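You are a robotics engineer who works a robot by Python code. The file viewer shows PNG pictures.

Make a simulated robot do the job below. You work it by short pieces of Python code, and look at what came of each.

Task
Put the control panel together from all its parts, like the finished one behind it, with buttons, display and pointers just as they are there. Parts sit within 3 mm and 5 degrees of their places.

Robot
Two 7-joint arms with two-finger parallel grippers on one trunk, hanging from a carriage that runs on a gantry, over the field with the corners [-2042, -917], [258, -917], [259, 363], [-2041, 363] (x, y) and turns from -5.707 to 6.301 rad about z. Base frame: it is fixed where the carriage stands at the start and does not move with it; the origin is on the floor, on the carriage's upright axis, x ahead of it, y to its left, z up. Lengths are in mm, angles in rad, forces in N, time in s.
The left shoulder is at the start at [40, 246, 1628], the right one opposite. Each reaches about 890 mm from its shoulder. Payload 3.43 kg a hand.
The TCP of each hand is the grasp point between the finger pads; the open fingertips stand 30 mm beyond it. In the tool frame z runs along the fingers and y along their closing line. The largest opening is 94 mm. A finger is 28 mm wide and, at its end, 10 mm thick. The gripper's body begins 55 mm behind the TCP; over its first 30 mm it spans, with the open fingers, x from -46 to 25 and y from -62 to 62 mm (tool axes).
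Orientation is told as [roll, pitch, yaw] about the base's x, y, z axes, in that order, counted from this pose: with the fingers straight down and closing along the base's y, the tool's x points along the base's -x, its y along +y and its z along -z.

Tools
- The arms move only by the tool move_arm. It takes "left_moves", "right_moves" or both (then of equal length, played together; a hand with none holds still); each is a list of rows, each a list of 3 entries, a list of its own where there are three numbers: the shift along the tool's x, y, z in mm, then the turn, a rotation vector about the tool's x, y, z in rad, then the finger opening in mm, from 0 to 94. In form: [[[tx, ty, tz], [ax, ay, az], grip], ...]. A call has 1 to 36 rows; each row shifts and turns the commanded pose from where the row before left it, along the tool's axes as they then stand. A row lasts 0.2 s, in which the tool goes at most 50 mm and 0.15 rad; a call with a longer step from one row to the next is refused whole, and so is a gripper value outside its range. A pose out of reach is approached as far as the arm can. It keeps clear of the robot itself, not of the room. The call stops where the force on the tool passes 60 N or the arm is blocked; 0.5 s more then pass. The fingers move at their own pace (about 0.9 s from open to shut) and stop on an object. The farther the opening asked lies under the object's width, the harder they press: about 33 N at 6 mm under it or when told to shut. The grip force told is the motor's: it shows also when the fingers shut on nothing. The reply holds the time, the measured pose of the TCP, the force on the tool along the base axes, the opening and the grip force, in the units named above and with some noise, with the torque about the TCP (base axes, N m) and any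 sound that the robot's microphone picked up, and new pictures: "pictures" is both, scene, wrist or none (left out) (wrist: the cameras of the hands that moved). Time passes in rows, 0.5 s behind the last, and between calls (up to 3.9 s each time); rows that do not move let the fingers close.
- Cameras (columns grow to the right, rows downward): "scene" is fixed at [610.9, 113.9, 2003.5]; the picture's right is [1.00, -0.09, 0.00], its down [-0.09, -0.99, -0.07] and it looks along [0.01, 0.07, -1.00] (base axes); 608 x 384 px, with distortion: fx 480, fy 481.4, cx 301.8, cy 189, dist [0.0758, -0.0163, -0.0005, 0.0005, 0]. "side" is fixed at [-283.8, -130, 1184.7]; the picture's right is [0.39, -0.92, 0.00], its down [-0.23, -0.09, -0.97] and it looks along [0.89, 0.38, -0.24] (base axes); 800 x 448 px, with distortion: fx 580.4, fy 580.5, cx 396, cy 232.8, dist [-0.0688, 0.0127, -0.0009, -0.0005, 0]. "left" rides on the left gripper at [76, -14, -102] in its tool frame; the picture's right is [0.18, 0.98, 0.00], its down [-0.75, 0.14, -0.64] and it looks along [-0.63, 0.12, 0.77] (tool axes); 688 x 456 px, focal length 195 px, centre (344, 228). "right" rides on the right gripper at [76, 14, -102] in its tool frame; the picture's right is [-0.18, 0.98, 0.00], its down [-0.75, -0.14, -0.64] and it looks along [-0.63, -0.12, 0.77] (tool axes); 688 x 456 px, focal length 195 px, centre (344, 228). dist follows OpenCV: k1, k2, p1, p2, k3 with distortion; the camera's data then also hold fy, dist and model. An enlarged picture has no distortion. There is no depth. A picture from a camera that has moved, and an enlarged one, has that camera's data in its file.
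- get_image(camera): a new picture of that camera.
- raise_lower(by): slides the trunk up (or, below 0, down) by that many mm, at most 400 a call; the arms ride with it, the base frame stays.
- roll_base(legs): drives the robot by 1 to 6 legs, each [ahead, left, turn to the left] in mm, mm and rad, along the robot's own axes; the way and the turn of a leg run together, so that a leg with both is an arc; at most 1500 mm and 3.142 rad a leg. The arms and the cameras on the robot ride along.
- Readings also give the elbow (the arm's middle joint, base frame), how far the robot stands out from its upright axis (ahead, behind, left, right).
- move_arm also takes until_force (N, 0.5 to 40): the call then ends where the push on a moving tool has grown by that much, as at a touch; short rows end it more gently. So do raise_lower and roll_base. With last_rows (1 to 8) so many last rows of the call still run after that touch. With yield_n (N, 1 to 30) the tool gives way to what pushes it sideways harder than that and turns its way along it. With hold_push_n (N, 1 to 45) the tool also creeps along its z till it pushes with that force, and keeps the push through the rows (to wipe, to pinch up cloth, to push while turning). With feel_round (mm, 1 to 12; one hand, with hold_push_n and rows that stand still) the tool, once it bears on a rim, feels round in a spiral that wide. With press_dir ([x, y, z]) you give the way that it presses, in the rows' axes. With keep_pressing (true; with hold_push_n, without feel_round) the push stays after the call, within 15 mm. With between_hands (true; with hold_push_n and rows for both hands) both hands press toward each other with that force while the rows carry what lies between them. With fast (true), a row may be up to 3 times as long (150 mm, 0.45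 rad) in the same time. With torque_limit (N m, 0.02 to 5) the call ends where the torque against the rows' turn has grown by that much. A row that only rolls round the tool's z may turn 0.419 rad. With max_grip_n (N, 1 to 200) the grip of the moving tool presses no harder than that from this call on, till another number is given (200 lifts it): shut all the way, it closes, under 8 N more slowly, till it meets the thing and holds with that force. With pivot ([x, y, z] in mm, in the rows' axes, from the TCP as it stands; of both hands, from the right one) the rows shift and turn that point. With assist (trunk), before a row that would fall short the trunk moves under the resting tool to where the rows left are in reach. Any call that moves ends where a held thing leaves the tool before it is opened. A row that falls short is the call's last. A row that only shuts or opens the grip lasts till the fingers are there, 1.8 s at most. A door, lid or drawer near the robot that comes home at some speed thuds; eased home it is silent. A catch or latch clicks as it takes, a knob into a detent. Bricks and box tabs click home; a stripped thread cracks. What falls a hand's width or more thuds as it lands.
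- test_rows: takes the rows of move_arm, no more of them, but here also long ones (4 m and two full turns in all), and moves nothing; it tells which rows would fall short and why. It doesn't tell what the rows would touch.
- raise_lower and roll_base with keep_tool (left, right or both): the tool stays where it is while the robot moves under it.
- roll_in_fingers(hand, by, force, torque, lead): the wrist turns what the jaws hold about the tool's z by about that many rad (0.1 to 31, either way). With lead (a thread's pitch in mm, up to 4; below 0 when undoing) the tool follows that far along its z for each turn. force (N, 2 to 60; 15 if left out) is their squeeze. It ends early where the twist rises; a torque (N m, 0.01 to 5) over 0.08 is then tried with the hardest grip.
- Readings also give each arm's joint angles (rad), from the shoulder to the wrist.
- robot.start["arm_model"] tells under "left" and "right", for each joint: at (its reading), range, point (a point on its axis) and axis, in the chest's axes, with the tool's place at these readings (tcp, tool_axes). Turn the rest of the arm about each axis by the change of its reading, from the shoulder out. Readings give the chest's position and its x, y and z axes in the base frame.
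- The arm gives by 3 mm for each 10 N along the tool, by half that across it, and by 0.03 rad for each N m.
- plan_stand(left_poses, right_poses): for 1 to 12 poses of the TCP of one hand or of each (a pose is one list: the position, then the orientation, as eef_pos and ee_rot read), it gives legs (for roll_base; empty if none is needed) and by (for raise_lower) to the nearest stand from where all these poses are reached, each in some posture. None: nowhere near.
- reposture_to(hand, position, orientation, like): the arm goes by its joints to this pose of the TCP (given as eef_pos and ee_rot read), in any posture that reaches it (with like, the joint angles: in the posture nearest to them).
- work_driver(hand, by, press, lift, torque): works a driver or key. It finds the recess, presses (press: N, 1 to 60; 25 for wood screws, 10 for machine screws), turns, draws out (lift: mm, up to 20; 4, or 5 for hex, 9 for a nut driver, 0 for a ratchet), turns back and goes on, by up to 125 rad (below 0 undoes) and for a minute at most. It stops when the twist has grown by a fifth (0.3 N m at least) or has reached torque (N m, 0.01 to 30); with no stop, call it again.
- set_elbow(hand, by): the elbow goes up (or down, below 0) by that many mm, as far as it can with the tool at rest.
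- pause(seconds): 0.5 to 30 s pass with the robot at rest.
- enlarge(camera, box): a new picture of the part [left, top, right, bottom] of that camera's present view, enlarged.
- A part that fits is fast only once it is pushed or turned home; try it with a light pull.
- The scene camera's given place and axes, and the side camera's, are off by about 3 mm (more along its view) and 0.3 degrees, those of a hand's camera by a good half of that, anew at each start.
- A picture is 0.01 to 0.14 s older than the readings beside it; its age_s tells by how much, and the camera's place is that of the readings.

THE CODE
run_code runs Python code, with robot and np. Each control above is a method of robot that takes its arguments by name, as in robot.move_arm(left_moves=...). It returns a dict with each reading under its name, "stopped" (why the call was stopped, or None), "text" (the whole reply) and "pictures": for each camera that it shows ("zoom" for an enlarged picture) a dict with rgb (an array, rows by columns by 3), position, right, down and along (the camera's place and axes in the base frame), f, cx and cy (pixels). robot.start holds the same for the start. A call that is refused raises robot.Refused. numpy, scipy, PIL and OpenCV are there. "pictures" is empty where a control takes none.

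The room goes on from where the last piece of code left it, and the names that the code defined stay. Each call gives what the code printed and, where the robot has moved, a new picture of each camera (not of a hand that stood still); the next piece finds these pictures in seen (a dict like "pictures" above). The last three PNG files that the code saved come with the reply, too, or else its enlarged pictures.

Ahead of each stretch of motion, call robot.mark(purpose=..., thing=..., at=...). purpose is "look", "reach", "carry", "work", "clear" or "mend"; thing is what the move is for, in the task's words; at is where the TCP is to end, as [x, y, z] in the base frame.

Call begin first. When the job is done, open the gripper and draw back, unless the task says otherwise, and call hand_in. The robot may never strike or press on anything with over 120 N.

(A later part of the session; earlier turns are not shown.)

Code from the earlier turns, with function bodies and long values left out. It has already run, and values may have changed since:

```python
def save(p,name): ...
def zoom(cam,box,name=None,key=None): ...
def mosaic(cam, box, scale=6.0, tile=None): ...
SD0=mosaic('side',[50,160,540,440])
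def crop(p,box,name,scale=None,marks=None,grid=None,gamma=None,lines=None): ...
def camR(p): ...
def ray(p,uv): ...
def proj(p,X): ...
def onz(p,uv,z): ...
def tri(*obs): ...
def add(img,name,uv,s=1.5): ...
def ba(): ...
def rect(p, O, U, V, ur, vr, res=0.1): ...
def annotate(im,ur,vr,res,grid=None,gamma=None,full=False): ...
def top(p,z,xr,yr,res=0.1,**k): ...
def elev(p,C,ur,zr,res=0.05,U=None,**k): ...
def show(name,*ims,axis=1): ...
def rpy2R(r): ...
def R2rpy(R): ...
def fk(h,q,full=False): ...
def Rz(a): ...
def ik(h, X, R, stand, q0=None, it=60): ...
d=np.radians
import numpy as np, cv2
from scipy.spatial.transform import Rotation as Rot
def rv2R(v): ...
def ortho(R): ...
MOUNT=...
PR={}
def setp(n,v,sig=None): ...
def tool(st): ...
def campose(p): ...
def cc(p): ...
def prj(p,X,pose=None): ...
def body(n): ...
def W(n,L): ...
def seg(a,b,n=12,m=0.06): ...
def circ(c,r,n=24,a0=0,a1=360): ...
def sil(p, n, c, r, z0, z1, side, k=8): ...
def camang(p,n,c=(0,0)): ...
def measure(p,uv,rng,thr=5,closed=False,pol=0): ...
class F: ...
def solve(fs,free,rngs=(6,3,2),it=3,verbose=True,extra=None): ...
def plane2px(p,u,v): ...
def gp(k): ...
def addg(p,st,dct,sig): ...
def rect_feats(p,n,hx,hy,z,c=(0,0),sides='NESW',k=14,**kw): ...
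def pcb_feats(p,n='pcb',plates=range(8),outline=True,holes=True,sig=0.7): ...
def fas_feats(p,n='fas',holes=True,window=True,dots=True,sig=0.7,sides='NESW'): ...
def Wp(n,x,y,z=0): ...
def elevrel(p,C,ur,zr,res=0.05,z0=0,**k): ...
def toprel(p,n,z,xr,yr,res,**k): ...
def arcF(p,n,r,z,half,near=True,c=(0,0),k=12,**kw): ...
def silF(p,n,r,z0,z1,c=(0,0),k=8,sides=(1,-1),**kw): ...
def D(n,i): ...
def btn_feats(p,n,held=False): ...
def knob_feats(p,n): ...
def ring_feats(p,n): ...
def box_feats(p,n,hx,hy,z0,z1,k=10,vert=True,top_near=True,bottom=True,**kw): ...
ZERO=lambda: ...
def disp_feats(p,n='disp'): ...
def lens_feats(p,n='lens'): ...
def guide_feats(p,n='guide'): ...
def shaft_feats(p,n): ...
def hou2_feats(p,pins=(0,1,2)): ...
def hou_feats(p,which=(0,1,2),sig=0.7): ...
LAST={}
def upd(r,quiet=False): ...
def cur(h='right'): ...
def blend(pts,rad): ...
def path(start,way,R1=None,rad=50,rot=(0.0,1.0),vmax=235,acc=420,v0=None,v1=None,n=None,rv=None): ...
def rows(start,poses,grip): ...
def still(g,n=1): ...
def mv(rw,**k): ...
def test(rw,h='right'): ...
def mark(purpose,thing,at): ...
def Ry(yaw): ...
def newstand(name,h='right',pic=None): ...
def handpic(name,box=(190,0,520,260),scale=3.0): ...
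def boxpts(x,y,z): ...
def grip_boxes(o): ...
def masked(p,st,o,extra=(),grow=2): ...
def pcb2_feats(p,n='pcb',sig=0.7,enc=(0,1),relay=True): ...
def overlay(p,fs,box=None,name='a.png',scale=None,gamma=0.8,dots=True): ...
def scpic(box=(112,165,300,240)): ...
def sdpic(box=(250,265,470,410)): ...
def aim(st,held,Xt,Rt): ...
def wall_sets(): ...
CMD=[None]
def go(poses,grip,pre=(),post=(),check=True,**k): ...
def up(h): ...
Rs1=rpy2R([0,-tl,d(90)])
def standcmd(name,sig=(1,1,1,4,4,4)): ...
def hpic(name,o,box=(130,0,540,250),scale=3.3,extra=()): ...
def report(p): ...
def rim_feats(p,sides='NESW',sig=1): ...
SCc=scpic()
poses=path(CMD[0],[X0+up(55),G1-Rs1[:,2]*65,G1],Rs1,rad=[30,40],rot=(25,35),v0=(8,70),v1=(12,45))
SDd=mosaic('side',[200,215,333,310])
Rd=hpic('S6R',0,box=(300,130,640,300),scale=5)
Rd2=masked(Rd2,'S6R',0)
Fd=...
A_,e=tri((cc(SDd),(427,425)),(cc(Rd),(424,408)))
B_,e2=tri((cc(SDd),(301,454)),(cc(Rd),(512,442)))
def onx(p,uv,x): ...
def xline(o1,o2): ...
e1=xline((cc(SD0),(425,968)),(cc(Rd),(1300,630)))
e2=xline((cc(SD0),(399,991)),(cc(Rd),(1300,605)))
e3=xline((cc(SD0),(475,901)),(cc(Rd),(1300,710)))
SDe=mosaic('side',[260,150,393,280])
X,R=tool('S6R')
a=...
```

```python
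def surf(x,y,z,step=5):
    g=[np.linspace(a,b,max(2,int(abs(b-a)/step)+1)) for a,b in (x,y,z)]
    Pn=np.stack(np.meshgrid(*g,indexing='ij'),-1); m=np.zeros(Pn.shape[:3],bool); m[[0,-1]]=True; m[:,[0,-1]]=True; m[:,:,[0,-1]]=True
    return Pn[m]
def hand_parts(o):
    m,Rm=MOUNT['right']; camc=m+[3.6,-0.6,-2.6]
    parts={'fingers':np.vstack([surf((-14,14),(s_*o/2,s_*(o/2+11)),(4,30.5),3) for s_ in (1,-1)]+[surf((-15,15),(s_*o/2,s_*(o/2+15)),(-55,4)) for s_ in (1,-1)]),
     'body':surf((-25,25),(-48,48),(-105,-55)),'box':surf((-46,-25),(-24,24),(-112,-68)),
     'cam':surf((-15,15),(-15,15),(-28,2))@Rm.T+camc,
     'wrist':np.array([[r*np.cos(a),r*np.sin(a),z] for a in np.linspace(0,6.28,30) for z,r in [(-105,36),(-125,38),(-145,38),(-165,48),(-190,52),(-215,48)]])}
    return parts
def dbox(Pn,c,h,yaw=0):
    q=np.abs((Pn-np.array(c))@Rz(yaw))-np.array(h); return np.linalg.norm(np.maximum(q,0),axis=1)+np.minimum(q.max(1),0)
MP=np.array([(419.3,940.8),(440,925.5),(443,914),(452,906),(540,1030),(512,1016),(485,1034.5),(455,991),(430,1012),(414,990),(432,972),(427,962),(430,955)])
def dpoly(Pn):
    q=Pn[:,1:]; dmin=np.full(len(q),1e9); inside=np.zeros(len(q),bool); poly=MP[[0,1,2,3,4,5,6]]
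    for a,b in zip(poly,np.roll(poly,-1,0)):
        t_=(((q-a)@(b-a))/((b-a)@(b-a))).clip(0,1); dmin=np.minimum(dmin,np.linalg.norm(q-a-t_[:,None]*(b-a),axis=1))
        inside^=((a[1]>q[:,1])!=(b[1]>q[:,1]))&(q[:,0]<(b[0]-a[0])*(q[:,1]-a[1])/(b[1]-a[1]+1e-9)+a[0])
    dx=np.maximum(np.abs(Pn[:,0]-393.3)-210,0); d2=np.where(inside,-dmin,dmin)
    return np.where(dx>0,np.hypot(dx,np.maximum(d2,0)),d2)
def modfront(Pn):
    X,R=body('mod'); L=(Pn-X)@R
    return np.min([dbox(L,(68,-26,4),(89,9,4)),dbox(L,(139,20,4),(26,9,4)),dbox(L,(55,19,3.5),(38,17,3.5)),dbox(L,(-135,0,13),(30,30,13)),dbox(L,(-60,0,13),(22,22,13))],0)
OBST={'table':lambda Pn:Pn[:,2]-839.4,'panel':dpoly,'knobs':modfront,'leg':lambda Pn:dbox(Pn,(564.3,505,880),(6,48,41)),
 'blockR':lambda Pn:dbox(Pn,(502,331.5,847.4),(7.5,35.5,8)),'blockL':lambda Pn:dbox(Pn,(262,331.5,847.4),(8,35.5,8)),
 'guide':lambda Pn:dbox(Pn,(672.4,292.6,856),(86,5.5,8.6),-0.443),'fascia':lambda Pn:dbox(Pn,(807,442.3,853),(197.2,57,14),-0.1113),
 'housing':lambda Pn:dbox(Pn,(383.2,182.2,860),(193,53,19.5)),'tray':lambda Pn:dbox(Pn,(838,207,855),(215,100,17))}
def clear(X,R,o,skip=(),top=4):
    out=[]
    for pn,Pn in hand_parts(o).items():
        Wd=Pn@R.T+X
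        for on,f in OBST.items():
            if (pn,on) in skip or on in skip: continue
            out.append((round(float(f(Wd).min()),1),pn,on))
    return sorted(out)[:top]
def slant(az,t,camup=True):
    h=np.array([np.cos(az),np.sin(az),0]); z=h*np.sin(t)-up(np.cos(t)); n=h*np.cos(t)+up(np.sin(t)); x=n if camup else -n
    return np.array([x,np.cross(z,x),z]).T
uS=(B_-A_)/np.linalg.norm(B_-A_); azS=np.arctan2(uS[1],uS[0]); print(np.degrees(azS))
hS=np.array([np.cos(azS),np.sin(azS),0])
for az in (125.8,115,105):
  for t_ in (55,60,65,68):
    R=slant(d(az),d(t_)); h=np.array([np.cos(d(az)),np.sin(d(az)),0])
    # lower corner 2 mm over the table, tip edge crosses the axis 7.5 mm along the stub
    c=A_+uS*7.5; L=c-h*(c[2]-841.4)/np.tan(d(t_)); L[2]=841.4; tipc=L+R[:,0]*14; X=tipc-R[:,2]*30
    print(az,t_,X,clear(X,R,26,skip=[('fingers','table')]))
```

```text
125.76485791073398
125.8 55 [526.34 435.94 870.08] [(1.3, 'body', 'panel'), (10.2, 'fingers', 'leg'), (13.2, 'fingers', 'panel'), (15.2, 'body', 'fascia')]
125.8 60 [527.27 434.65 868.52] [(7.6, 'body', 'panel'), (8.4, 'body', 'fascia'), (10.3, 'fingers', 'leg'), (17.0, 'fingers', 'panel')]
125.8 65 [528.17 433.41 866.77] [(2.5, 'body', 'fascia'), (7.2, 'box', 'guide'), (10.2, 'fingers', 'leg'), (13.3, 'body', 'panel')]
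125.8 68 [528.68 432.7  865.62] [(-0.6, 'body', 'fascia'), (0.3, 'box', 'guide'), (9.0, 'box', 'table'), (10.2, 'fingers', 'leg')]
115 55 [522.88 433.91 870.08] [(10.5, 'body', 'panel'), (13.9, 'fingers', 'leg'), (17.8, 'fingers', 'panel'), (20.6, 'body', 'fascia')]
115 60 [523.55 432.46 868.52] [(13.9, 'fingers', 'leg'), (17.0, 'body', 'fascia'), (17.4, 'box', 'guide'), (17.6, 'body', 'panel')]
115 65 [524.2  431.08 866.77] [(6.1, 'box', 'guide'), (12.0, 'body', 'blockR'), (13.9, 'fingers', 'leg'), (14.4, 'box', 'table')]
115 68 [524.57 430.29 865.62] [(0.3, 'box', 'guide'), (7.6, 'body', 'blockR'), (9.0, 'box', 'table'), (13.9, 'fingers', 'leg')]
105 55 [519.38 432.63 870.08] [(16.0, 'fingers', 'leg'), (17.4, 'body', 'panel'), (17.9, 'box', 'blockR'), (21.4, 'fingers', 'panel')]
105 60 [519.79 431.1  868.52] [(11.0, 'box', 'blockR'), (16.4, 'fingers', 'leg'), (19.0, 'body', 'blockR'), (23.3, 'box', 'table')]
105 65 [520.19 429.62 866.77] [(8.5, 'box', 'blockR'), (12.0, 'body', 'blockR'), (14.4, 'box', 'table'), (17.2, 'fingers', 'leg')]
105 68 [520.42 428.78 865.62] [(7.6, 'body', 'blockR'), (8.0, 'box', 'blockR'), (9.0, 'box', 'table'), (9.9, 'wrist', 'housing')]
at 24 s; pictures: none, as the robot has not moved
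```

```python
stand=(253.5,9.0,1.381,1420)
def chk(nm,X,R,q0=None):
    best=None
    for qq in ([q0] if q0 is not None else [None,[0.2,0.5,-1.0,1.6,0.5,-1.2,2.0],[0.2,0.5,-1.0,1.6,0.5,-1.2,-2.0],[0.2,0.2,0.5,1.6,-0.5,-1.2,-2.0],[0.2,0.2,0.5,1.6,-0.5,-1.2,2.0]]):
        q,e,m,p=ik('right',X,R,stand,qq,it=80)
        print(nm,q,round(e,1),round(m,2),p[3].round())
chk('g1',[525,433,868.5],slant(d(119),d(60)))
chk('down180',[425,330,868.5],slant(d(174),d(60)))
chk('g2',[360,330,872],slant(d(0),d(42),False))
chk('place',[273,182,915],slant(d(180),d(57)))
chk('place2',[348,182,915],slant(d(180),d(57)))
```

```text
g1 [ 1.12 -0.31  2.33  1.36  1.24 -1.24 -0.7 ] 0.0 0.1 [ 478.  299. 1256.]
g1 [-0.08 -0.13  0.49  1.41 -1.02 -0.46  2.8 ] 0.0 0.2 [ 473.    8. 1081.]
g1 [ 0.44  0.86 -1.42  1.52  0.25 -0.01 -2.26] 0.0 0.74 [ 756.   64. 1201.]
g1 [ 0.15  0.78 -0.95  1.53 -0.    0.01 -2.49] 0.0 0.52 [ 730.   17. 1167.]
g1 [-0.08 -0.14  0.49  1.41 -1.02 -0.47  2.8 ] 0.0 0.2 [ 472.    8. 1081.]
down180 [ 0.14 -0.4   0.56  1.36  1.03 -2.01 -0.02] 66.6 0.0 [ 401.   94. 1109.]
down180 [ 0.15  0.5  -0.49  1.3  -1.24  0.08  2.98] 0.0 0.03 [ 662.   47. 1123.]
down180 [ 0.85  0.78 -1.89  1.48 -0.18  0.52 -2.61] 0.0 0.39 [ 752.  148. 1241.]
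down180 [ 0.78  0.79 -1.75  1.47 -0.29  0.51 -2.69] 0.0 0.32 [ 752.  135. 1231.]
down180 [ 0.67 -0.4   1.86  1.47 -1.08 -2.01  1.28] 289.3 0.0 [ 437.  213. 1162.]
g2 [ 0.45  0.08 -1.47  1.32  0.36 -2.01  2.29] 5.7 0.0 [ 527.  152. 1116.]
g2 [ 0.46  0.08 -1.47  1.32  0.36 -2.01  2.29] 5.8 0.0 [ 527.  153. 1116.]
g2 [ 0.24 -0.1  -0.82  1.19 -1.03 -2.01 -3.  ] 62.9 0.0 [ 466.  111. 1100.]
g2 [ 0.24 -0.1  -0.82  1.19 -1.03 -2.01 -3.  ] 62.9 0.0 [ 466.  111. 1100.]
g2 [ 0.44  0.08 -1.44  1.33  0.3  -2.01  2.33] 3.9 0.0 [ 527.  149. 1114.]
place [-0.47 -0.4  -0.14  1.82  1.47 -2.01 -0.18] 72.6 0.0 [ 348.  -84. 1130.]
place [ 1.14 -0.4   2.57  2.3  -1.47 -2.01  0.81] 580.5 0.0 [ 441.  298. 1264.]
place [ 0.67  0.74 -1.86  1.94 -0.21 -0.04 -2.71] 0.0 0.29 [ 737.  122. 1204.]
place [ 0.41  0.76 -1.51  1.94 -0.43 -0.07 -2.83] 0.0 0.17 [ 731.   67. 1177.]
place [ 1.14 -0.4   2.57  2.3  -1.47 -2.01  0.81] 580.5 0.0 [ 441.  298. 1264.]
place2 [-0.45 -0.4   0.1   1.91  1.11 -2.01  0.  ] 115.8 0.0 [ 355.  -79. 1124.]
place2 [ 1.02 -0.4   2.57  2.06 -1.47 -2.01  0.89] 437.2 0.0 [ 437.  277. 1231.]
place2 [ 0.65  0.93 -1.79  1.96 -0.29  0.1  -2.79] 0.0 0.21 [ 777.   84. 1236.]
place2 [ 0.35  0.93 -1.39  1.95 -0.5   0.07 -2.89] 0.0 0.11 [ 768.   36. 1210.]
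place2 [ 1.02 -0.4   2.57  2.06 -1.47 -2.01  0.89] 437.2 0.0 [ 437.  277. 1231.]
at 24 s; pictures: none, as the robot has not moved
```

```python
def wire(x,y,z):
    c=boxpts(x,y,z); return [c[[i,j]] for i in range(8) for j in range(i+1,8) if bin(i^j).count('1')==1]
m,Rm=MOUNT['right']; camc=m+[3.6,-0.6,-2.6]
L=wire((-25,25),(-48,48),(-105,-55))+wire((-46,-25),(-24,24),(-112,-68))+[e@Rm.T+camc for e in wire((-15,15),(-15,15),(-28,2))]+wire((-14,14),(0,11),(4,30))
Lw=[prj(SDe,W('S6R',e)) for e in L]
crop(SDe,[150,150,750,850],'a.png',gamma=0.6,lines=Lw,scale=1.6)
SCe=SCc
Lw=[prj(SCe,W('S5R',e)) for e in L]
crop(SCe,[50,0,700,400],'b.png',gamma=0.6,lines=Lw,scale=2)
for az in (122,116,110):
  for t_ in (51,53,55,57):
    R=slant(d(az),d(t_),False); h=np.array([np.cos(d(az)),np.sin(d(az)),0])
    c=A_+uS*7; L_=c-h*(c[2]-841.4)/np.tan(d(t_)); L_[2]=841.4; tipc=L_-R[:,0]*14; X=tipc-R[:,2]*30
    print(az,t_,X,clear(X,R,26,skip=[('fingers','table')]))
```

```text
122 51 [524.81 435.79 871.16] [(-2.3, 'box', 'panel'), (-1.6, 'body', 'panel'), (-1.2, 'cam', 'guide'), (11.6, 'fingers', 'leg')]
122 53 [525.15 435.25 870.64] [(-1.5, 'cam', 'guide'), (-0.9, 'box', 'panel'), (1.7, 'body', 'panel'), (11.6, 'fingers', 'leg')]
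122 55 [525.49 434.7  870.08] [(-1.7, 'cam', 'guide'), (0.4, 'box', 'panel'), (5.0, 'body', 'panel'), (6.3, 'cam', 'table')]
122 57 [525.82 434.16 869.48] [(-1.7, 'cam', 'guide'), (0.1, 'cam', 'table'), (2.0, 'box', 'panel'), (8.5, 'body', 'panel')]
116 51 [522.96 434.77 871.16] [(1.4, 'box', 'panel'), (3.5, 'body', 'panel'), (13.1, 'box', 'knobs'), (13.5, 'fingers', 'leg')]
116 53 [523.25 434.19 870.64] [(3.0, 'box', 'panel'), (6.7, 'body', 'panel'), (12.4, 'cam', 'table'), (13.1, 'cam', 'guide')]
116 55 [523.53 433.62 870.08] [(4.5, 'box', 'panel'), (6.3, 'cam', 'table'), (10.0, 'body', 'panel'), (12.5, 'cam', 'guide')]
116 57 [523.81 433.04 869.48] [(0.1, 'cam', 'table'), (6.1, 'box', 'panel'), (12.2, 'cam', 'guide'), (13.1, 'body', 'panel')]
110 51 [521.03 433.95 871.16] [(4.8, 'box', 'panel'), (8.1, 'body', 'panel'), (14.6, 'box', 'knobs'), (14.9, 'fingers', 'leg')]
110 53 [521.25 433.35 870.64] [(6.6, 'box', 'panel'), (11.3, 'body', 'panel'), (12.4, 'cam', 'table'), (14.9, 'fingers', 'leg')]
110 55 [521.46 432.74 870.08] [(6.3, 'cam', 'table'), (8.3, 'box', 'panel'), (14.4, 'body', 'panel'), (15.0, 'fingers', 'leg')]
110 57 [521.68 432.14 869.48] [(0.1, 'cam', 'table'), (10.0, 'box', 'panel'), (14.9, 'fingers', 'leg'), (17.2, 'body', 'panel')]
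at 24 s; pictures: a.png, b.png
```

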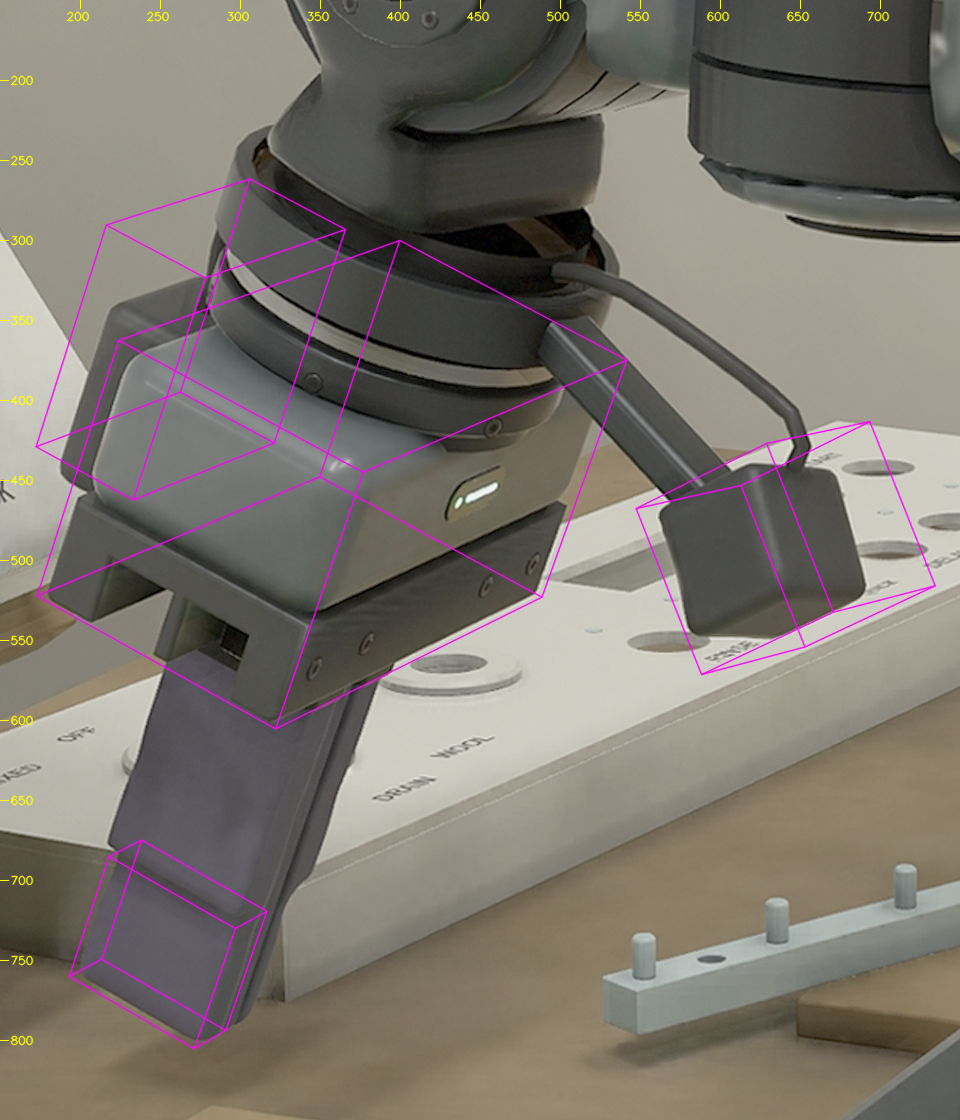

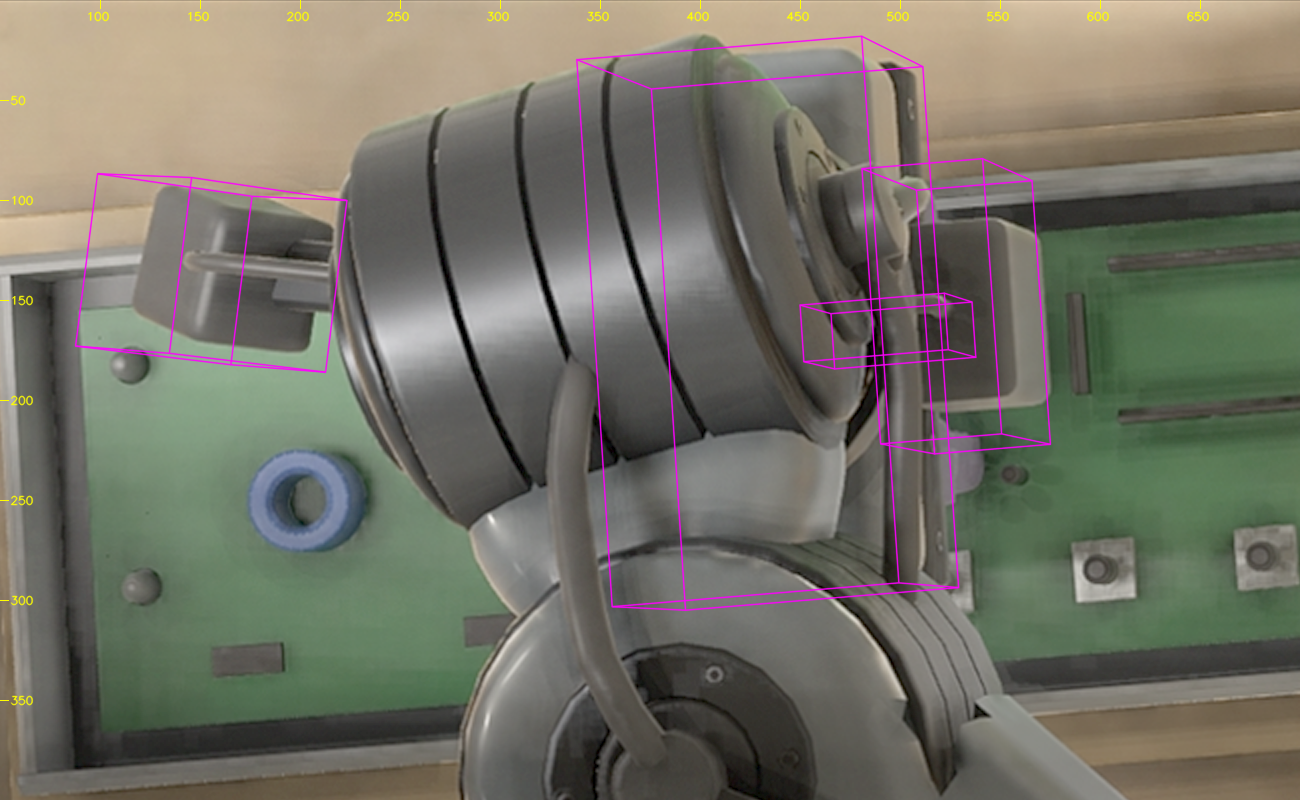

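```python
def hand_parts(o,h='right'):
    m,Rm=MOUNT[h]; camc=m+PR[h][:3]*0.6
    parts={'fingers':np.vstack([surf((-14,14),(s_*o/2,s_*(o/2+11)),(4,30.5),3) for s_ in (1,-1)]+[surf((-15,15),(s_*o/2,s_*(o/2+15)),(-55,4)) for s_ in (1,-1)]),
     'body':surf((-24.5,24.5),(-47.5,47.5),(-105,-55)),'box':surf((-46,-25),(-16.5,16.5),(-105,-63)),
     'cam':surf((-13.5,13.5),(-13.5,13.5),(-23,0))@Rm.T+camc,
     'wrist':np.array([[r*np.cos(a),r*np.sin(a),z] for a in np.linspace(0,6.28,30) for z,r in [(-105,36),(-125,38),(-145,38),(-165,48),(-190,52),(-215,48)]])}
    return parts
def g1pose(az,t_,cov=7,zl=841.4,camup=False):
    R=slant(d(az),d(t_),camup); h=np.array([np.cos(d(az)),np.sin(d(az)),0])
    c=A_+uS*cov; L_=c-h*(c[2]-zl)/np.tan(d(t_)); L_[2]=zl; tipc=L_+R[:,0]*14*(1 if camup else -1); return tipc-R[:,2]*30,R
for az in (118,115,112):
  for t_ in (54,56,57):
    X,R=g1pose(az,t_); print(az,t_,X,clear(X,R,26,skip=[('fingers','table')]))
X,R=g1pose(115,56)
for qq in [LAST['right_joint angles'],[0.15,0.6,-0.8,1.5,0,0,0]]:
    q,e,m_,p=ik('right',X,R,stand,qq,it=80); print(q,e,m_,p[3],p[4],p[5])
X,R=g1pose(119,60,camup=True); print(clear(X,R,26,skip=[('fingers','table')]))
```

```text
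118 54 [524.04 434.24 870.36] [(0.9, 'box', 'panel'), (7.4, 'body', 'panel'), (9.8, 'cam', 'guide'), (11.9, 'cam', 'table')]
118 56 [524.34 433.67 869.78] [(2.4, 'box', 'panel'), (6.0, 'cam', 'table'), (9.3, 'cam', 'guide'), (10.7, 'body', 'panel')]
118 57 [524.49 433.39 869.48] [(3.0, 'cam', 'table'), (3.1, 'box', 'panel'), (9.0, 'cam', 'guide'), (12.3, 'body', 'panel')]
115 54 [523.05 433.75 870.36] [(2.4, 'box', 'panel'), (9.8, 'body', 'panel'), (11.9, 'cam', 'table'), (13.8, 'fingers', 'leg')]
115 56 [523.32 433.17 869.78] [(4.0, 'box', 'panel'), (6.0, 'cam', 'table'), (13.0, 'body', 'panel'), (13.8, 'fingers', 'leg')]
115 57 [523.46 432.88 869.48] [(3.0, 'cam', 'table'), (4.9, 'box', 'panel'), (13.8, 'fingers', 'leg'), (14.4, 'body', 'panel')]
112 54 [522.04 433.31 870.36] [(3.8, 'box', 'panel'), (11.9, 'cam', 'table'), (12.0, 'body', 'panel'), (14.5, 'fingers', 'leg')]
112 56 [522.28 432.71 869.78] [(5.5, 'box', 'panel'), (6.0, 'cam', 'table'), (14.5, 'fingers', 'leg'), (15.1, 'body', 'panel')]
112 57 [522.4  432.42 869.48] [(3.0, 'cam', 'table'), (6.6, 'box', 'panel'), (14.5, 'fingers', 'leg'), (16.4, 'body', 'panel')]
[-0.19  0.16  0.05  1.54 -0.67 -0.33 -0.  ] 1.4263639123065658e-13 0.5574736200439506 [ 550.24  -38.9  1085.58] [621.74 221.98 996.61] [589.89 290.41 976.03]
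[-0.01  0.66 -0.65  1.58 -0.17 -0.15  0.53] 2.684087253775697e-13 0.9328104954983378 [ 697.72  -12.67 1141.53] [ 624.51  229.66 1011.12] [589.89 290.41 976.03]
[(12.5, 'body', 'fascia'), (12.7, 'fingers', 'leg'), (15.7, 'body', 'panel'), (18.0, 'box', 'guide')]
at 24 s; pictures: none, as the robot has not moved
```

```python
CMD[0]=(tool('S6R')[0],CMD[0][1])
Gm,Rm1=g1pose(120,60,camup=True)
def rollpath(start,way,Rend,roll,**k):
    # swing the pointing direction, and roll about the tool's z by 'roll' on the way
    Rmid=Rend@Rz(-roll); n=k.pop('n',None); span=k.pop('span',(0.15,0.8))
    ps=path(start,way,Rmid,n=n,**k); N=len(ps); u=((np.arange(1,N+1)/N-span[0])/(span[1]-span[0])).clip(0,1)
    dv=np.minimum(1,np.minimum(u,1-u)/0.12); u=np.cumsum(dv); u/=u[-1]
    return [(X,R@Rz(roll*a)) for (X,R),a in zip(ps,u)]
pre=Gm-Rm1[:,2]*45
for roll in (np.pi,-np.pi):
    ps=rollpath(CMD[0],[[548,330,960],[560,330,975],pre+[15,-25,35],pre],Rm1,roll,n=34,rad=30,span=(0.12,0.95))
    ps+=[(pre+(Gm-pre)*a,Rm1) for a in (0.5,1)]
    test(rows(CMD[0],ps,26))
```

```text
test 36 rows: every row is in reach
test 36 rows: every row is in reach
at 24 s; pictures: scene, side
```

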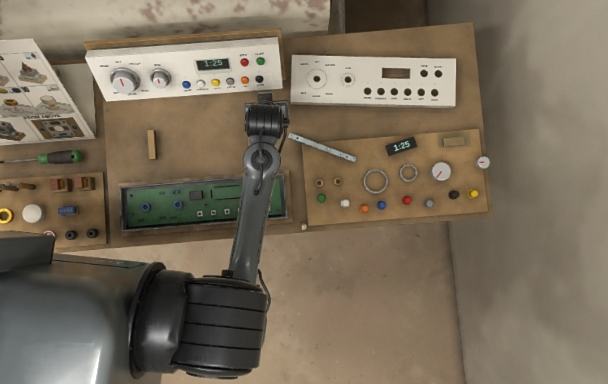

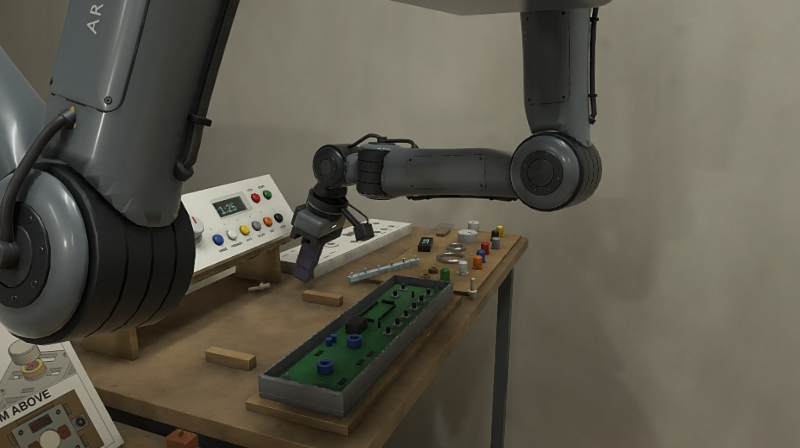

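```python
def checkpath(ps,o,skip=(),verbose=False):
    c=[clear(X,R,o,skip,1)[0] for X,R in ps]
    if verbose: print(c)
    i=int(np.argmin([v[0] for v in c])); return i,c[i]
def steps(start,ps):
    rw=rows(start,ps,0); return max(np.linalg.norm(r_[0]) for r_ in rw),max(np.linalg.norm(r_[1]) for r_ in rw)
pre=Gm-Rm1[:,2]*40
for roll in (np.pi,-np.pi):
    ps=rollpath(CMD[0],[[550,350,950],[562,335,950],pre+[16,-27,24],pre],Rm1,roll,n=31,rad=30,span=(0.06,0.93),rot=(0.1,0.9))
    print(roll,steps(CMD[0],ps),checkpath(ps,26,verbose=True))
    q=LAST['right_joint angles']
    for X,R in ps[::3]:
        q,e,m_,p=ik('right',X,R,stand,q,it=25); print(q,round(e,1),p[3].round())
```

```text
[(14.4, 'fingers', 'table'), (16.9, 'fingers', 'table'), (20.6, 'fingers', 'table'), (25.6, 'fingers', 'blockR'), (29.4, 'fingers', 'blockR'), (29.5, 'fingers', 'panel'), (28.3, 'fingers', 'panel'), (28.8, 'fingers', 'panel'), (28.7, 'fingers', 'panel'), (27.5, 'fingers', 'panel'), (28.0, 'fingers', 'panel'), (30.9, 'fingers', 'panel'), (34.5, 'fingers', 'panel'), (37.4, 'fingers', 'panel'), (38.7, 'fingers', 'panel'), (38.2, 'fingers', 'panel'), (36.3, 'fingers', 'panel'), (32.1, 'fingers', 'panel'), (27.4, 'fingers', 'panel'), (23.6, 'fingers', 'panel'), (21.5, 'fingers', 'panel'), (21.1, 'fingers', 'panel'), (21.6, 'fingers', 'panel'), (20.6, 'fingers', 'panel'), (18.5, 'fingers', 'panel'), (19.0, 'fingers', 'panel'), (20.2, 'fingers', 'panel'), (19.4, 'fingers', 'leg'), (18.1, 'fingers', 'leg'), (17.5, 'fingers', 'leg'), (17.3, 'fingers', 'leg')]
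3.141592653589793 (np.float64(9.249454091999159), np.float64(0.12520799135837934)) (0, (14.4, 'fingers', 'table'))
[-0.21 -0.03  0.03  1.82 -0.18 -1.22 -0.04] 0.0 [ 487.  -37. 1082.]
[-0.24 -0.03  0.04  1.87 -0.21 -1.26  0.11] 0.0 [ 483.  -45. 1084.]
[-0.29 -0.15  0.16  1.97 -0.36 -1.25  0.44] 0.0 [ 447.  -55. 1089.]
[-0.31 -0.11  0.28  2.02 -0.81 -1.11  1.14] 0.0 [ 460.  -67. 1090.]
[-0.36 -0.    0.31  2.05 -0.97 -0.91  1.68] 0.0 [ 494.  -91. 1093.]
[-0.39  0.06  0.31  2.03 -0.96 -0.79  2.06] 0.0 [ 512. -102. 1096.]
[-0.36  0.07  0.32  1.92 -0.96 -0.61  2.33] 0.0 [ 518.  -95. 1094.]
[-0.31  0.05  0.36  1.79 -1.01 -0.46  2.59] 0.0 [ 517.  -78. 1090.]
[-0.23  0.01  0.42  1.63 -1.09 -0.38  2.82] 0.0 [ 508.  -48. 1084.]
[-0.16 -0.07  0.49  1.55 -1.12 -0.43  2.94] 0.0 [ 488.  -24. 1081.]
[-0.15 -0.09  0.5   1.53 -1.12 -0.44  2.92] 0.0 [ 485.  -18. 1081.]
[(14.4, 'fingers', 'table'), (16.9, 'fingers', 'table'), (20.6, 'fingers', 'table'), (24.1, 'fingers', 'blockR'), (27.4, 'fingers', 'blockR'), (28.7, 'fingers', 'panel'), (27.0, 'fingers', 'panel'), (26.9, 'fingers', 'panel'), (27.7, 'fingers', 'panel'), (26.9, 'fingers', 'panel'), (28.2, 'fingers', 'panel'), (32.5, 'fingers', 'panel'), (37.3, 'fingers', 'panel'), (38.5, 'fingers', 'panel'), (38.5, 'fingers', 'panel'), (36.7, 'fingers', 'panel'), (33.5, 'fingers', 'panel'), (30.3, 'fingers', 'panel'), (27.8, 'fingers', 'panel'), (26.4, 'fingers', 'panel'), (26.1, 'fingers', 'panel'), (27.1, 'fingers', 'panel'), (29.2, 'fingers', 'panel'), (30.4, 'fingers', 'panel'), (25.5, 'fingers', 'panel'), (22.8, 'fingers', 'panel'), (21.4, 'fingers', 'panel'), (19.4, 'fingers', 'leg'), (18.1, 'fingers', 'leg'), (17.5, 'fingers', 'leg'), (17.3, 'fingers', 'leg')]
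-3.141592653589793 (np.float64(9.249318515436691), np.float64(0.16107672271312204)) (0, (14.4, 'fingers', 'table'))
[-0.21 -0.03  0.03  1.82 -0.18 -1.22 -0.04] 0.0 [ 487.  -37. 1082.]
[-0.23  0.02  0.02  1.87 -0.32 -1.25 -0.02] 0.0 [ 501.  -46. 1083.]
[-0.27  0.08  0.08  1.96 -0.64 -1.19 -0.14] 0.0 [ 520.  -62. 1086.]
[-0.32  0.26  0.05  2.02 -0.78 -0.98 -0.33] 0.0 [ 575.  -87. 1100.]
[-0.39  0.46 -0.02  2.08 -0.7  -0.76 -0.66] 0.0 [ 634. -112. 1128.]
[-0.42  0.59 -0.08  2.06 -0.59 -0.62 -1.06] 0.0 [ 669. -118. 1148.]
[-0.39  0.68 -0.18  1.97 -0.45 -0.41 -1.53] 0.0 [ 693. -108. 1161.]
[-0.31  0.75 -0.31  1.85 -0.34 -0.19 -1.98] 0.0 [ 713.  -90. 1169.]
[-0.18  0.81 -0.52  1.73 -0.22 -0.01 -2.39] 0.0 [ 729.  -59. 1173.]
[-0.04  0.84 -0.71  1.67 -0.11  0.01 -2.55] 0.0 [ 740.  -30. 1178.]
[ 0.03  0.87 -0.83  1.65 -0.05  0.02 -2.51] 0.0 [ 747.  -16. 1184.]
at 24 s; pictures: none, as the robot has not moved
```

```python
ps=rollpath(CMD[0],[[550,350,940],[562,335,940],pre+[18,-32,22],pre],Rm1,-np.pi,n=35,rad=30,span=(0.04,0.95),rot=(0.1,0.9))
print(steps(CMD[0],ps),checkpath(ps[1:],26))
mark('mend','fallen knob shaft',Gm)
r=go(ps,26); print(r['right_joint angles'])
```

```text
(np.float64(7.8458267888094495), np.float64(0.1369513201834871)) (0, (15.8, 'fingers', 'table'))
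t 31.9 stop None | R [543.4, 403.1, 889.2] [-0.005, 1.049, -1.052] F [0.6, 0.4, -0.3] M [0.02, 0.01, -0.03] open 26.0 0.0
    ["right joints allow a turn about the tool's z of: [4.712, -0.524]"]
   rows 35 reading-cmd [0.44 0.15 0.68] [ 0.32  3.06 -0.47] elbow [671.3, -59.1, 1130.2] chest z 1420.4
[-0.208, 0.571, -0.278, 1.625, -0.456, -0.038, -2.817]
at 32 s; pictures: scene, right, side
```

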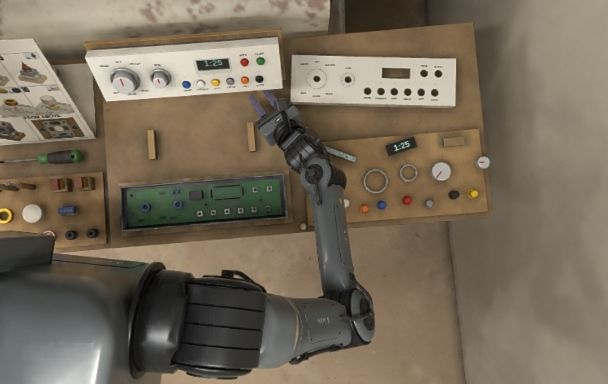

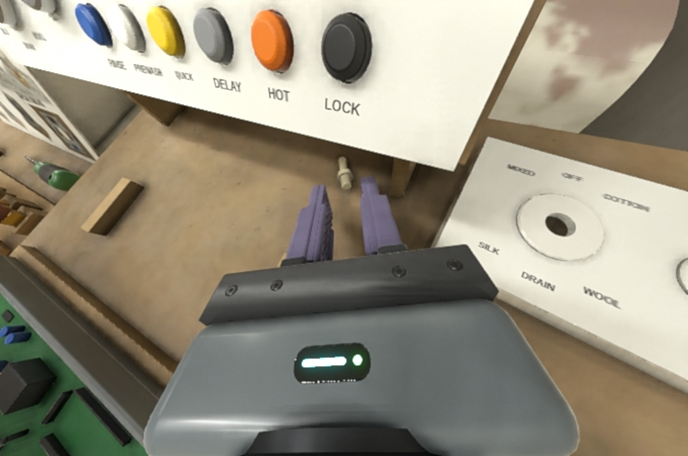

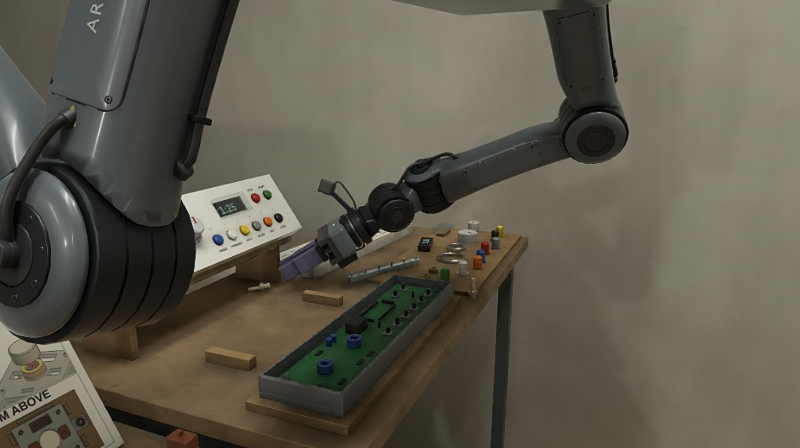

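```python
Re=hpic('S7R',26,box=(150,0,688,300),scale=3)
Fe=fas_feats(Re,dots=False,window=False,holes=False)+rect_feats(Re,'mod',D('fd',0),D('fd',1),ZERO,k=70,sides='SE')
sd=solve(Fe,['S7R'],rngs=(8,5,3,2),it=2); report(Re)
overlay(Re,Fe,None,'a.png',scale=0.7)
Rz_=zoom('right',[288,135,402,211]); Rz_.update(cam='right',st='S7R'); Rz_=masked(Rz_,'S7R',26)
SDf=zoom('side',[220,245,353,320]); SDf['cam']='side'
setp('shL',[*(A_+uS*1.2),(azS-np.pi/2)*1e3,-(np.pi/2+np.arcsin(-uS[2]))*1e3,0],[3,3,3,200,100,0.001])
def shaft2_feats(p,n,parts='tcs',sig=0.7):
    out=[]
    if 't' in parts: out+=silF(p,n,4,19,34,thr=2,sig=sig)
    if 'c' in parts: out+=silF(p,n,7.5,10.7,14.3,k=4,thr=2,sig=sig)
    if 's' in parts: out+=silF(p,n,5,1,7,k=5,thr=2,sig=sig)
    X,R=body(n); oz=((campose(p)[0]-X)@R)[2]
    # far rims make the outline at both ends
    if 't' in parts: out+=arcF(p,n,3,36.9,45,near=oz<36.9,k=5,thr=2,sig=sig)
    if 's' in parts: out+=arcF(p,n,4.2,-1.2,45,near=oz>0,k=5,thr=2,sig=sig)
    return out
Fs=shaft2_feats(Rz_,'shL')+shaft2_feats(SDf,'shL')+shaft2_feats(Rd,'shL','tc')
sd=solve(Fs,['shL'],rngs=(6,4,2),it=2)
Xs,Rs=body('shL'); print(W('shL',[0,0,-1.2]),W('shL',[0,0,36.9]),Rs[:,2],W('shL',[0,0,14.5])[2]-7.5*np.sqrt(1-Rs[2,2]**2))
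overlay(Rz_,Fs,[200,60,500,400],'b.png',scale=2.5); overlay(SDf,Fs,[120,150,480,330],'c.png',scale=3)
```

```text
n 93 median |r| 0.09 prior 4.1
  S7R [ 0.7  -0.53  0.06  1.05  4.21  1.28] +- [0.03 0.12 0.15 0.65 0.32 0.42]
true [543.66 402.42 888.58] | cmd-true [-0.7   0.53 -0.06] [-1.1 -4.2 -1.3] | read-true [-0.26  0.68  0.62] [-0.7 -1.1 -1.7] | cam-true [1.3  0.81 1.02] [-0.4 -1.5 -0.3]
n 110 median |r| 0.41 prior 0.1
  shL [  517.44   447.45   849.2    594.52 -1733.1      0.  ] +- [0.04 0.05 0.06 1.93 2.49 0.  ]
[518.1  446.47 849.39] [497.04 477.61 843.23] [-0.55  0.82 -0.16] 839.4516695506137
at 32 s; pictures: a.png, b.png, c.png
```

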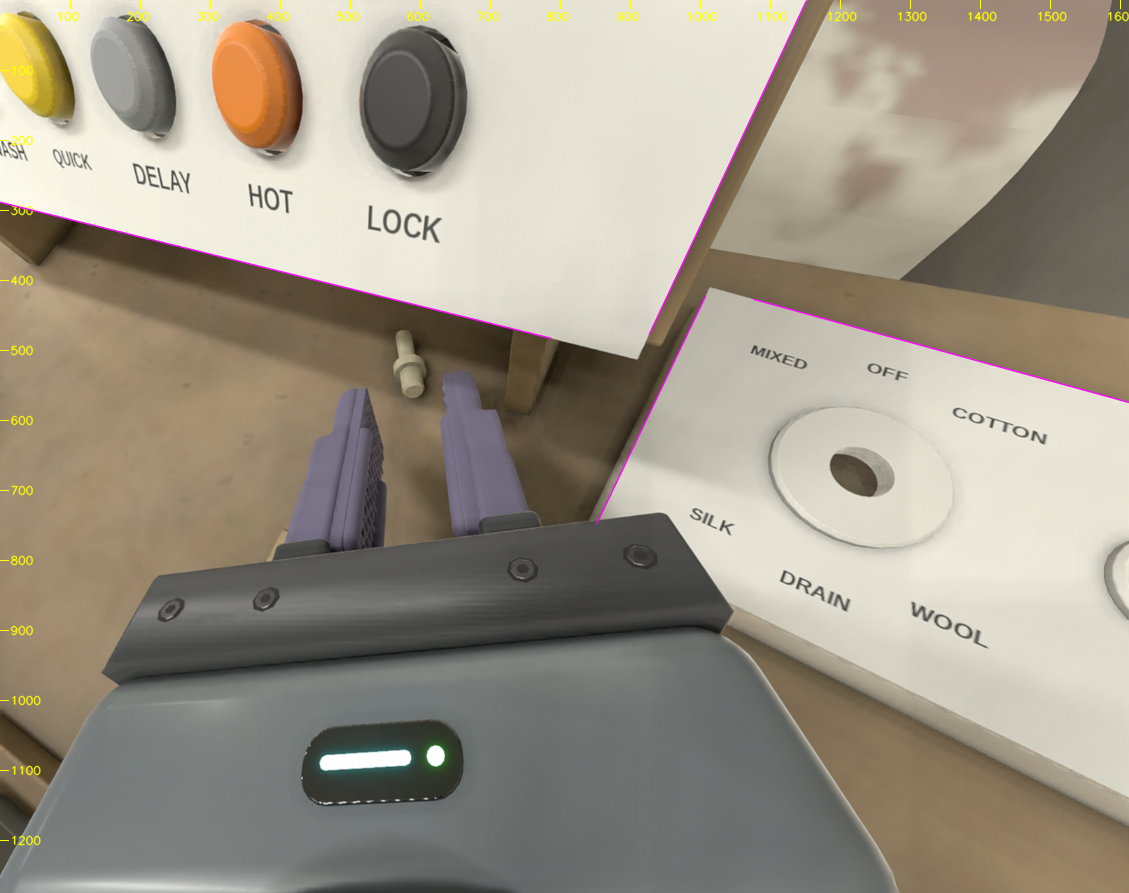

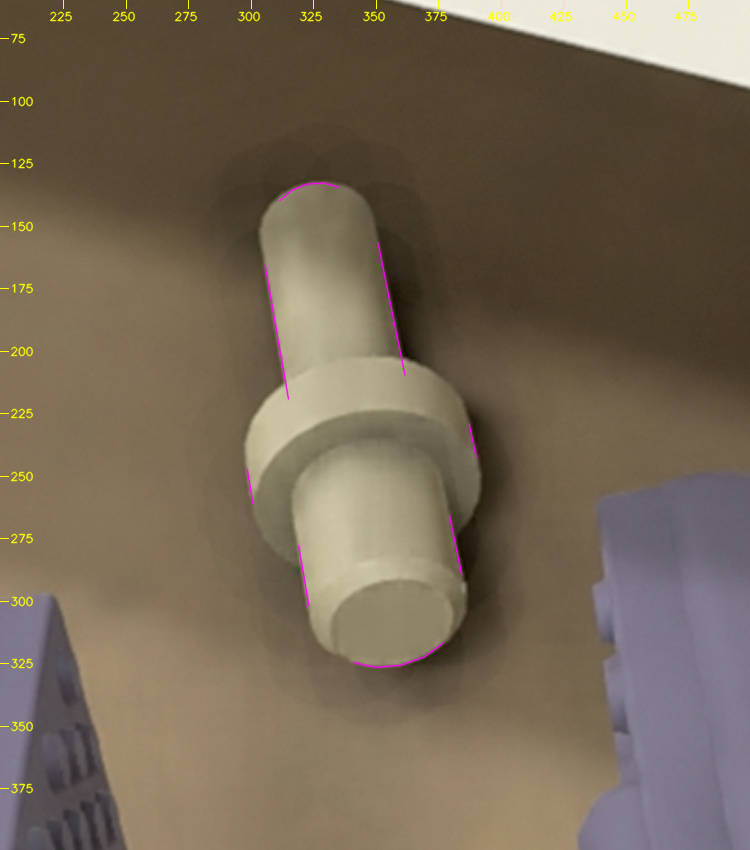

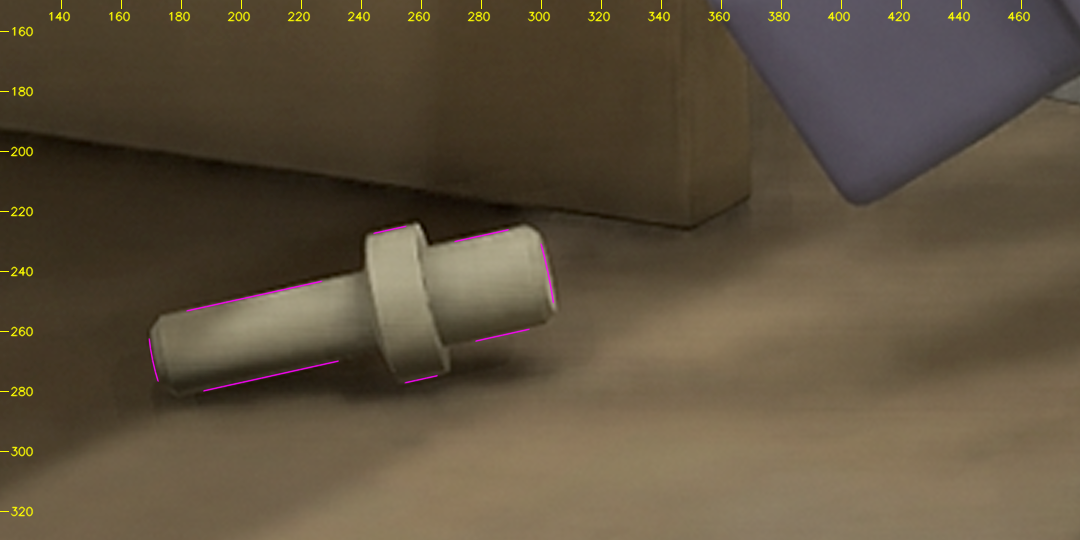

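```python
A_=W('shL',[0,0,-1.2]); uS=body('shL')[1][:,2]
CMD[0]=tool('S7R')
Gm,Rm1=g1pose(122,60,cov=7.5,zl=841.8,camup=True); print(Gm,clear(Gm,Rm1,26,skip=[('fingers','table')]))
ps=path(CMD[0],[Gm],Rm1,vmax=25,rot=(0,0.6))
r=go(ps,26,until_force=5)
Rg_=zoom('right',[288,150,402,226]); SDf=zoom('side',[220,245,353,320]); SDf['cam']='side'
save(Rg_,'a.png'); save(SDf,'b.png')
```

```text
[525.97 433.38 868.92] [(10.6, 'body', 'fascia'), (12.0, 'fingers', 'leg'), (13.1, 'body', 'panel'), (18.5, 'fingers', 'panel')]
t 34.2 stop None | R [526.5, 434.7, 869.7] [0.007, 1.046, -1.011] F [0.1, 0.1, -0.1] M [0.01, -0.03, 0.02] open 26.0 0.1
    ["right joints allow a turn about the tool's z of: [4.538, -0.698]"]
   rows 9 reading-cmd [0.53 1.32 0.78] [ 0.84 -3.61 -4.77] elbow [670.6, -20.4, 1123.7] chest z 1419.6
at 34 s; pictures: scene, right, side, a.png, b.png
```

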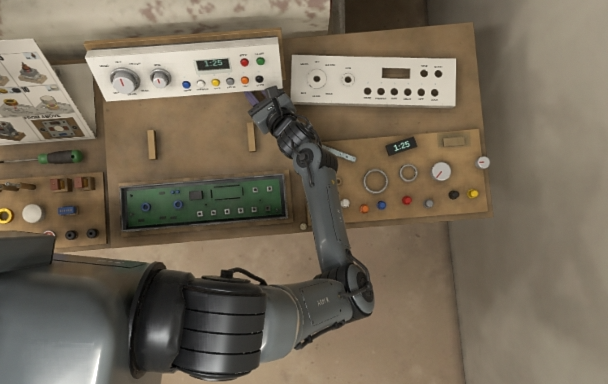

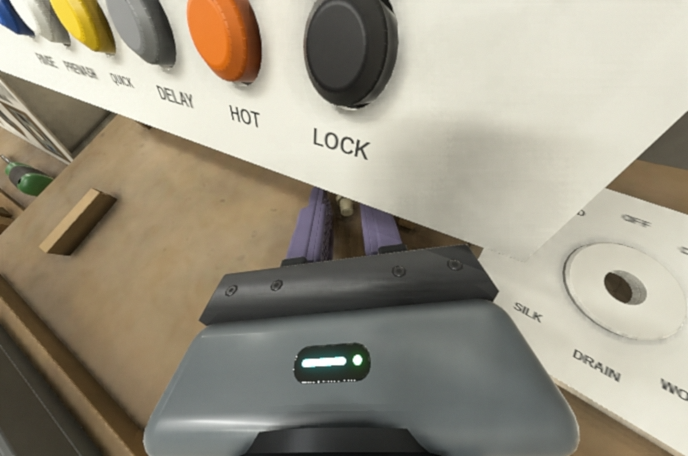

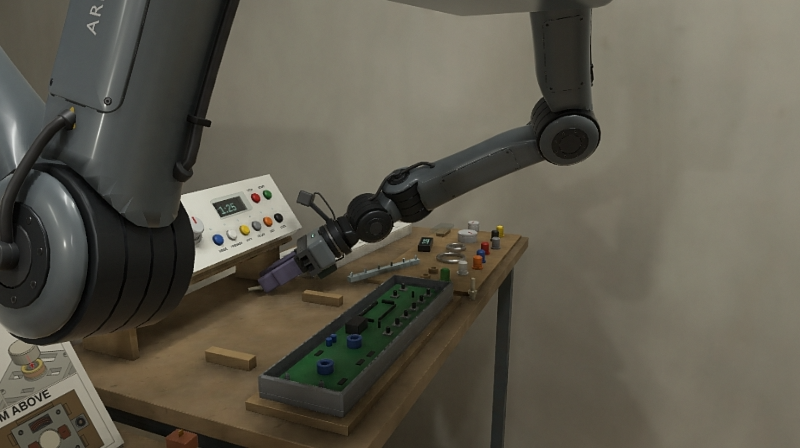

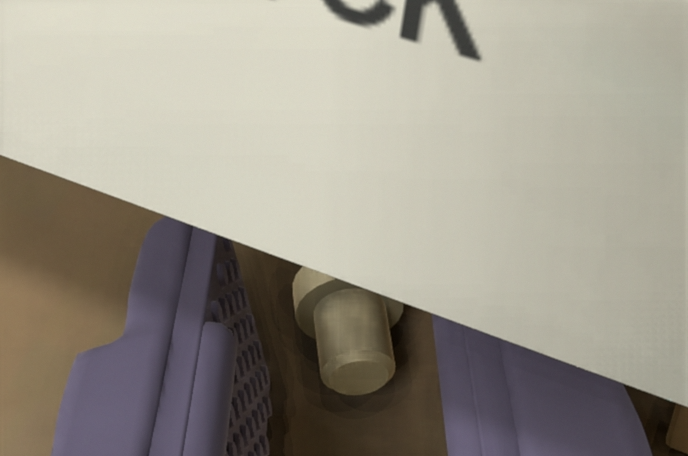

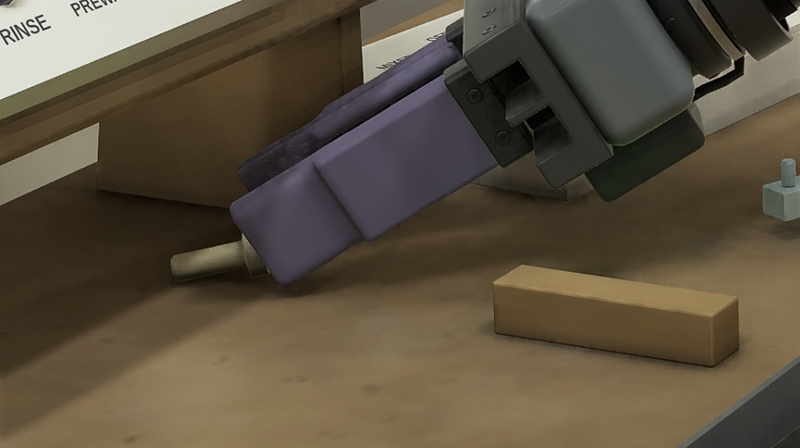

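```python
standcmd('S8R'); Rg_.update(cam='right',st='S8R'); Rg_['read']=cur(); Rg_['camtool']=cur()
Rf=hpic('S8R',26,box=(150,60,688,330),scale=3)
Ff=rect_feats(Rf,'mod',D('fd',0),D('fd',1),ZERO,k=90,sides='SE')+rect_feats(Rf,'fas',D('fd',0),D('fd',1),ZERO,k=40,sides='NS')+shaft2_feats(Rg_,'shL','s')
sd=solve(Ff,['S8R'],rngs=(8,5,3,2),it=2); report(Rf)
X,R=tool('S8R')
for z_ in (-1.2,6,10,15): print(z_,R.T@(W('shL',[0,0,z_])-X))
print('collar rim in tool z', (W('shL',circ([0,0,10],7.5,16))-X)@R)
overlay(Rg_,Ff,None,'a.png',scale=1.5)
```

```text
n 66 median |r| 0.46 prior 1.3
  S8R [ 0.06  0.99  0.6   1.17 -3.69 -3.96] +- [0.03 0.05 0.07 0.42 0.75 0.63]
true [526.03 434.37 869.52] | cmd-true [-0.06 -0.99 -0.6 ] [-1.2  3.7  4. ] | read-true [0.47 0.33 0.18] [-0.3  0.1 -0.8] | cam-true [ 1.6  -0.38  0.83] [ 0.1 -0.8 -3.3]
-1.2 [-10.18  -0.44  22.6 ]
6 [-7.63 -0.73 29.32]
10 [-6.22 -0.89 33.06]
15 [-4.45 -1.09 37.73]
collar rim in tool z [[ -6.09   6.6   33.33]
 [ -8.78   6.04  34.33]
 [-11.09   4.42  35.13]
 [-12.65   1.99  35.62]
 [-13.23  -0.87  35.72]
 [-12.74  -3.74  35.41]
 [-11.26  -6.18  34.75]
 [ -9.02  -7.81  33.83]
 [ -6.34  -8.39  32.79]
 [ -3.65  -7.82  31.79]
 [ -1.35  -6.21  30.99]
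 [  0.21  -3.78  30.5 ]
 [  0.8   -0.91  30.4 ]
 [  0.31   1.96  30.71]
 [ -1.17   4.39  31.37]
 [ -3.42   6.02  32.3 ]]
at 34 s; pictures: a.png
```

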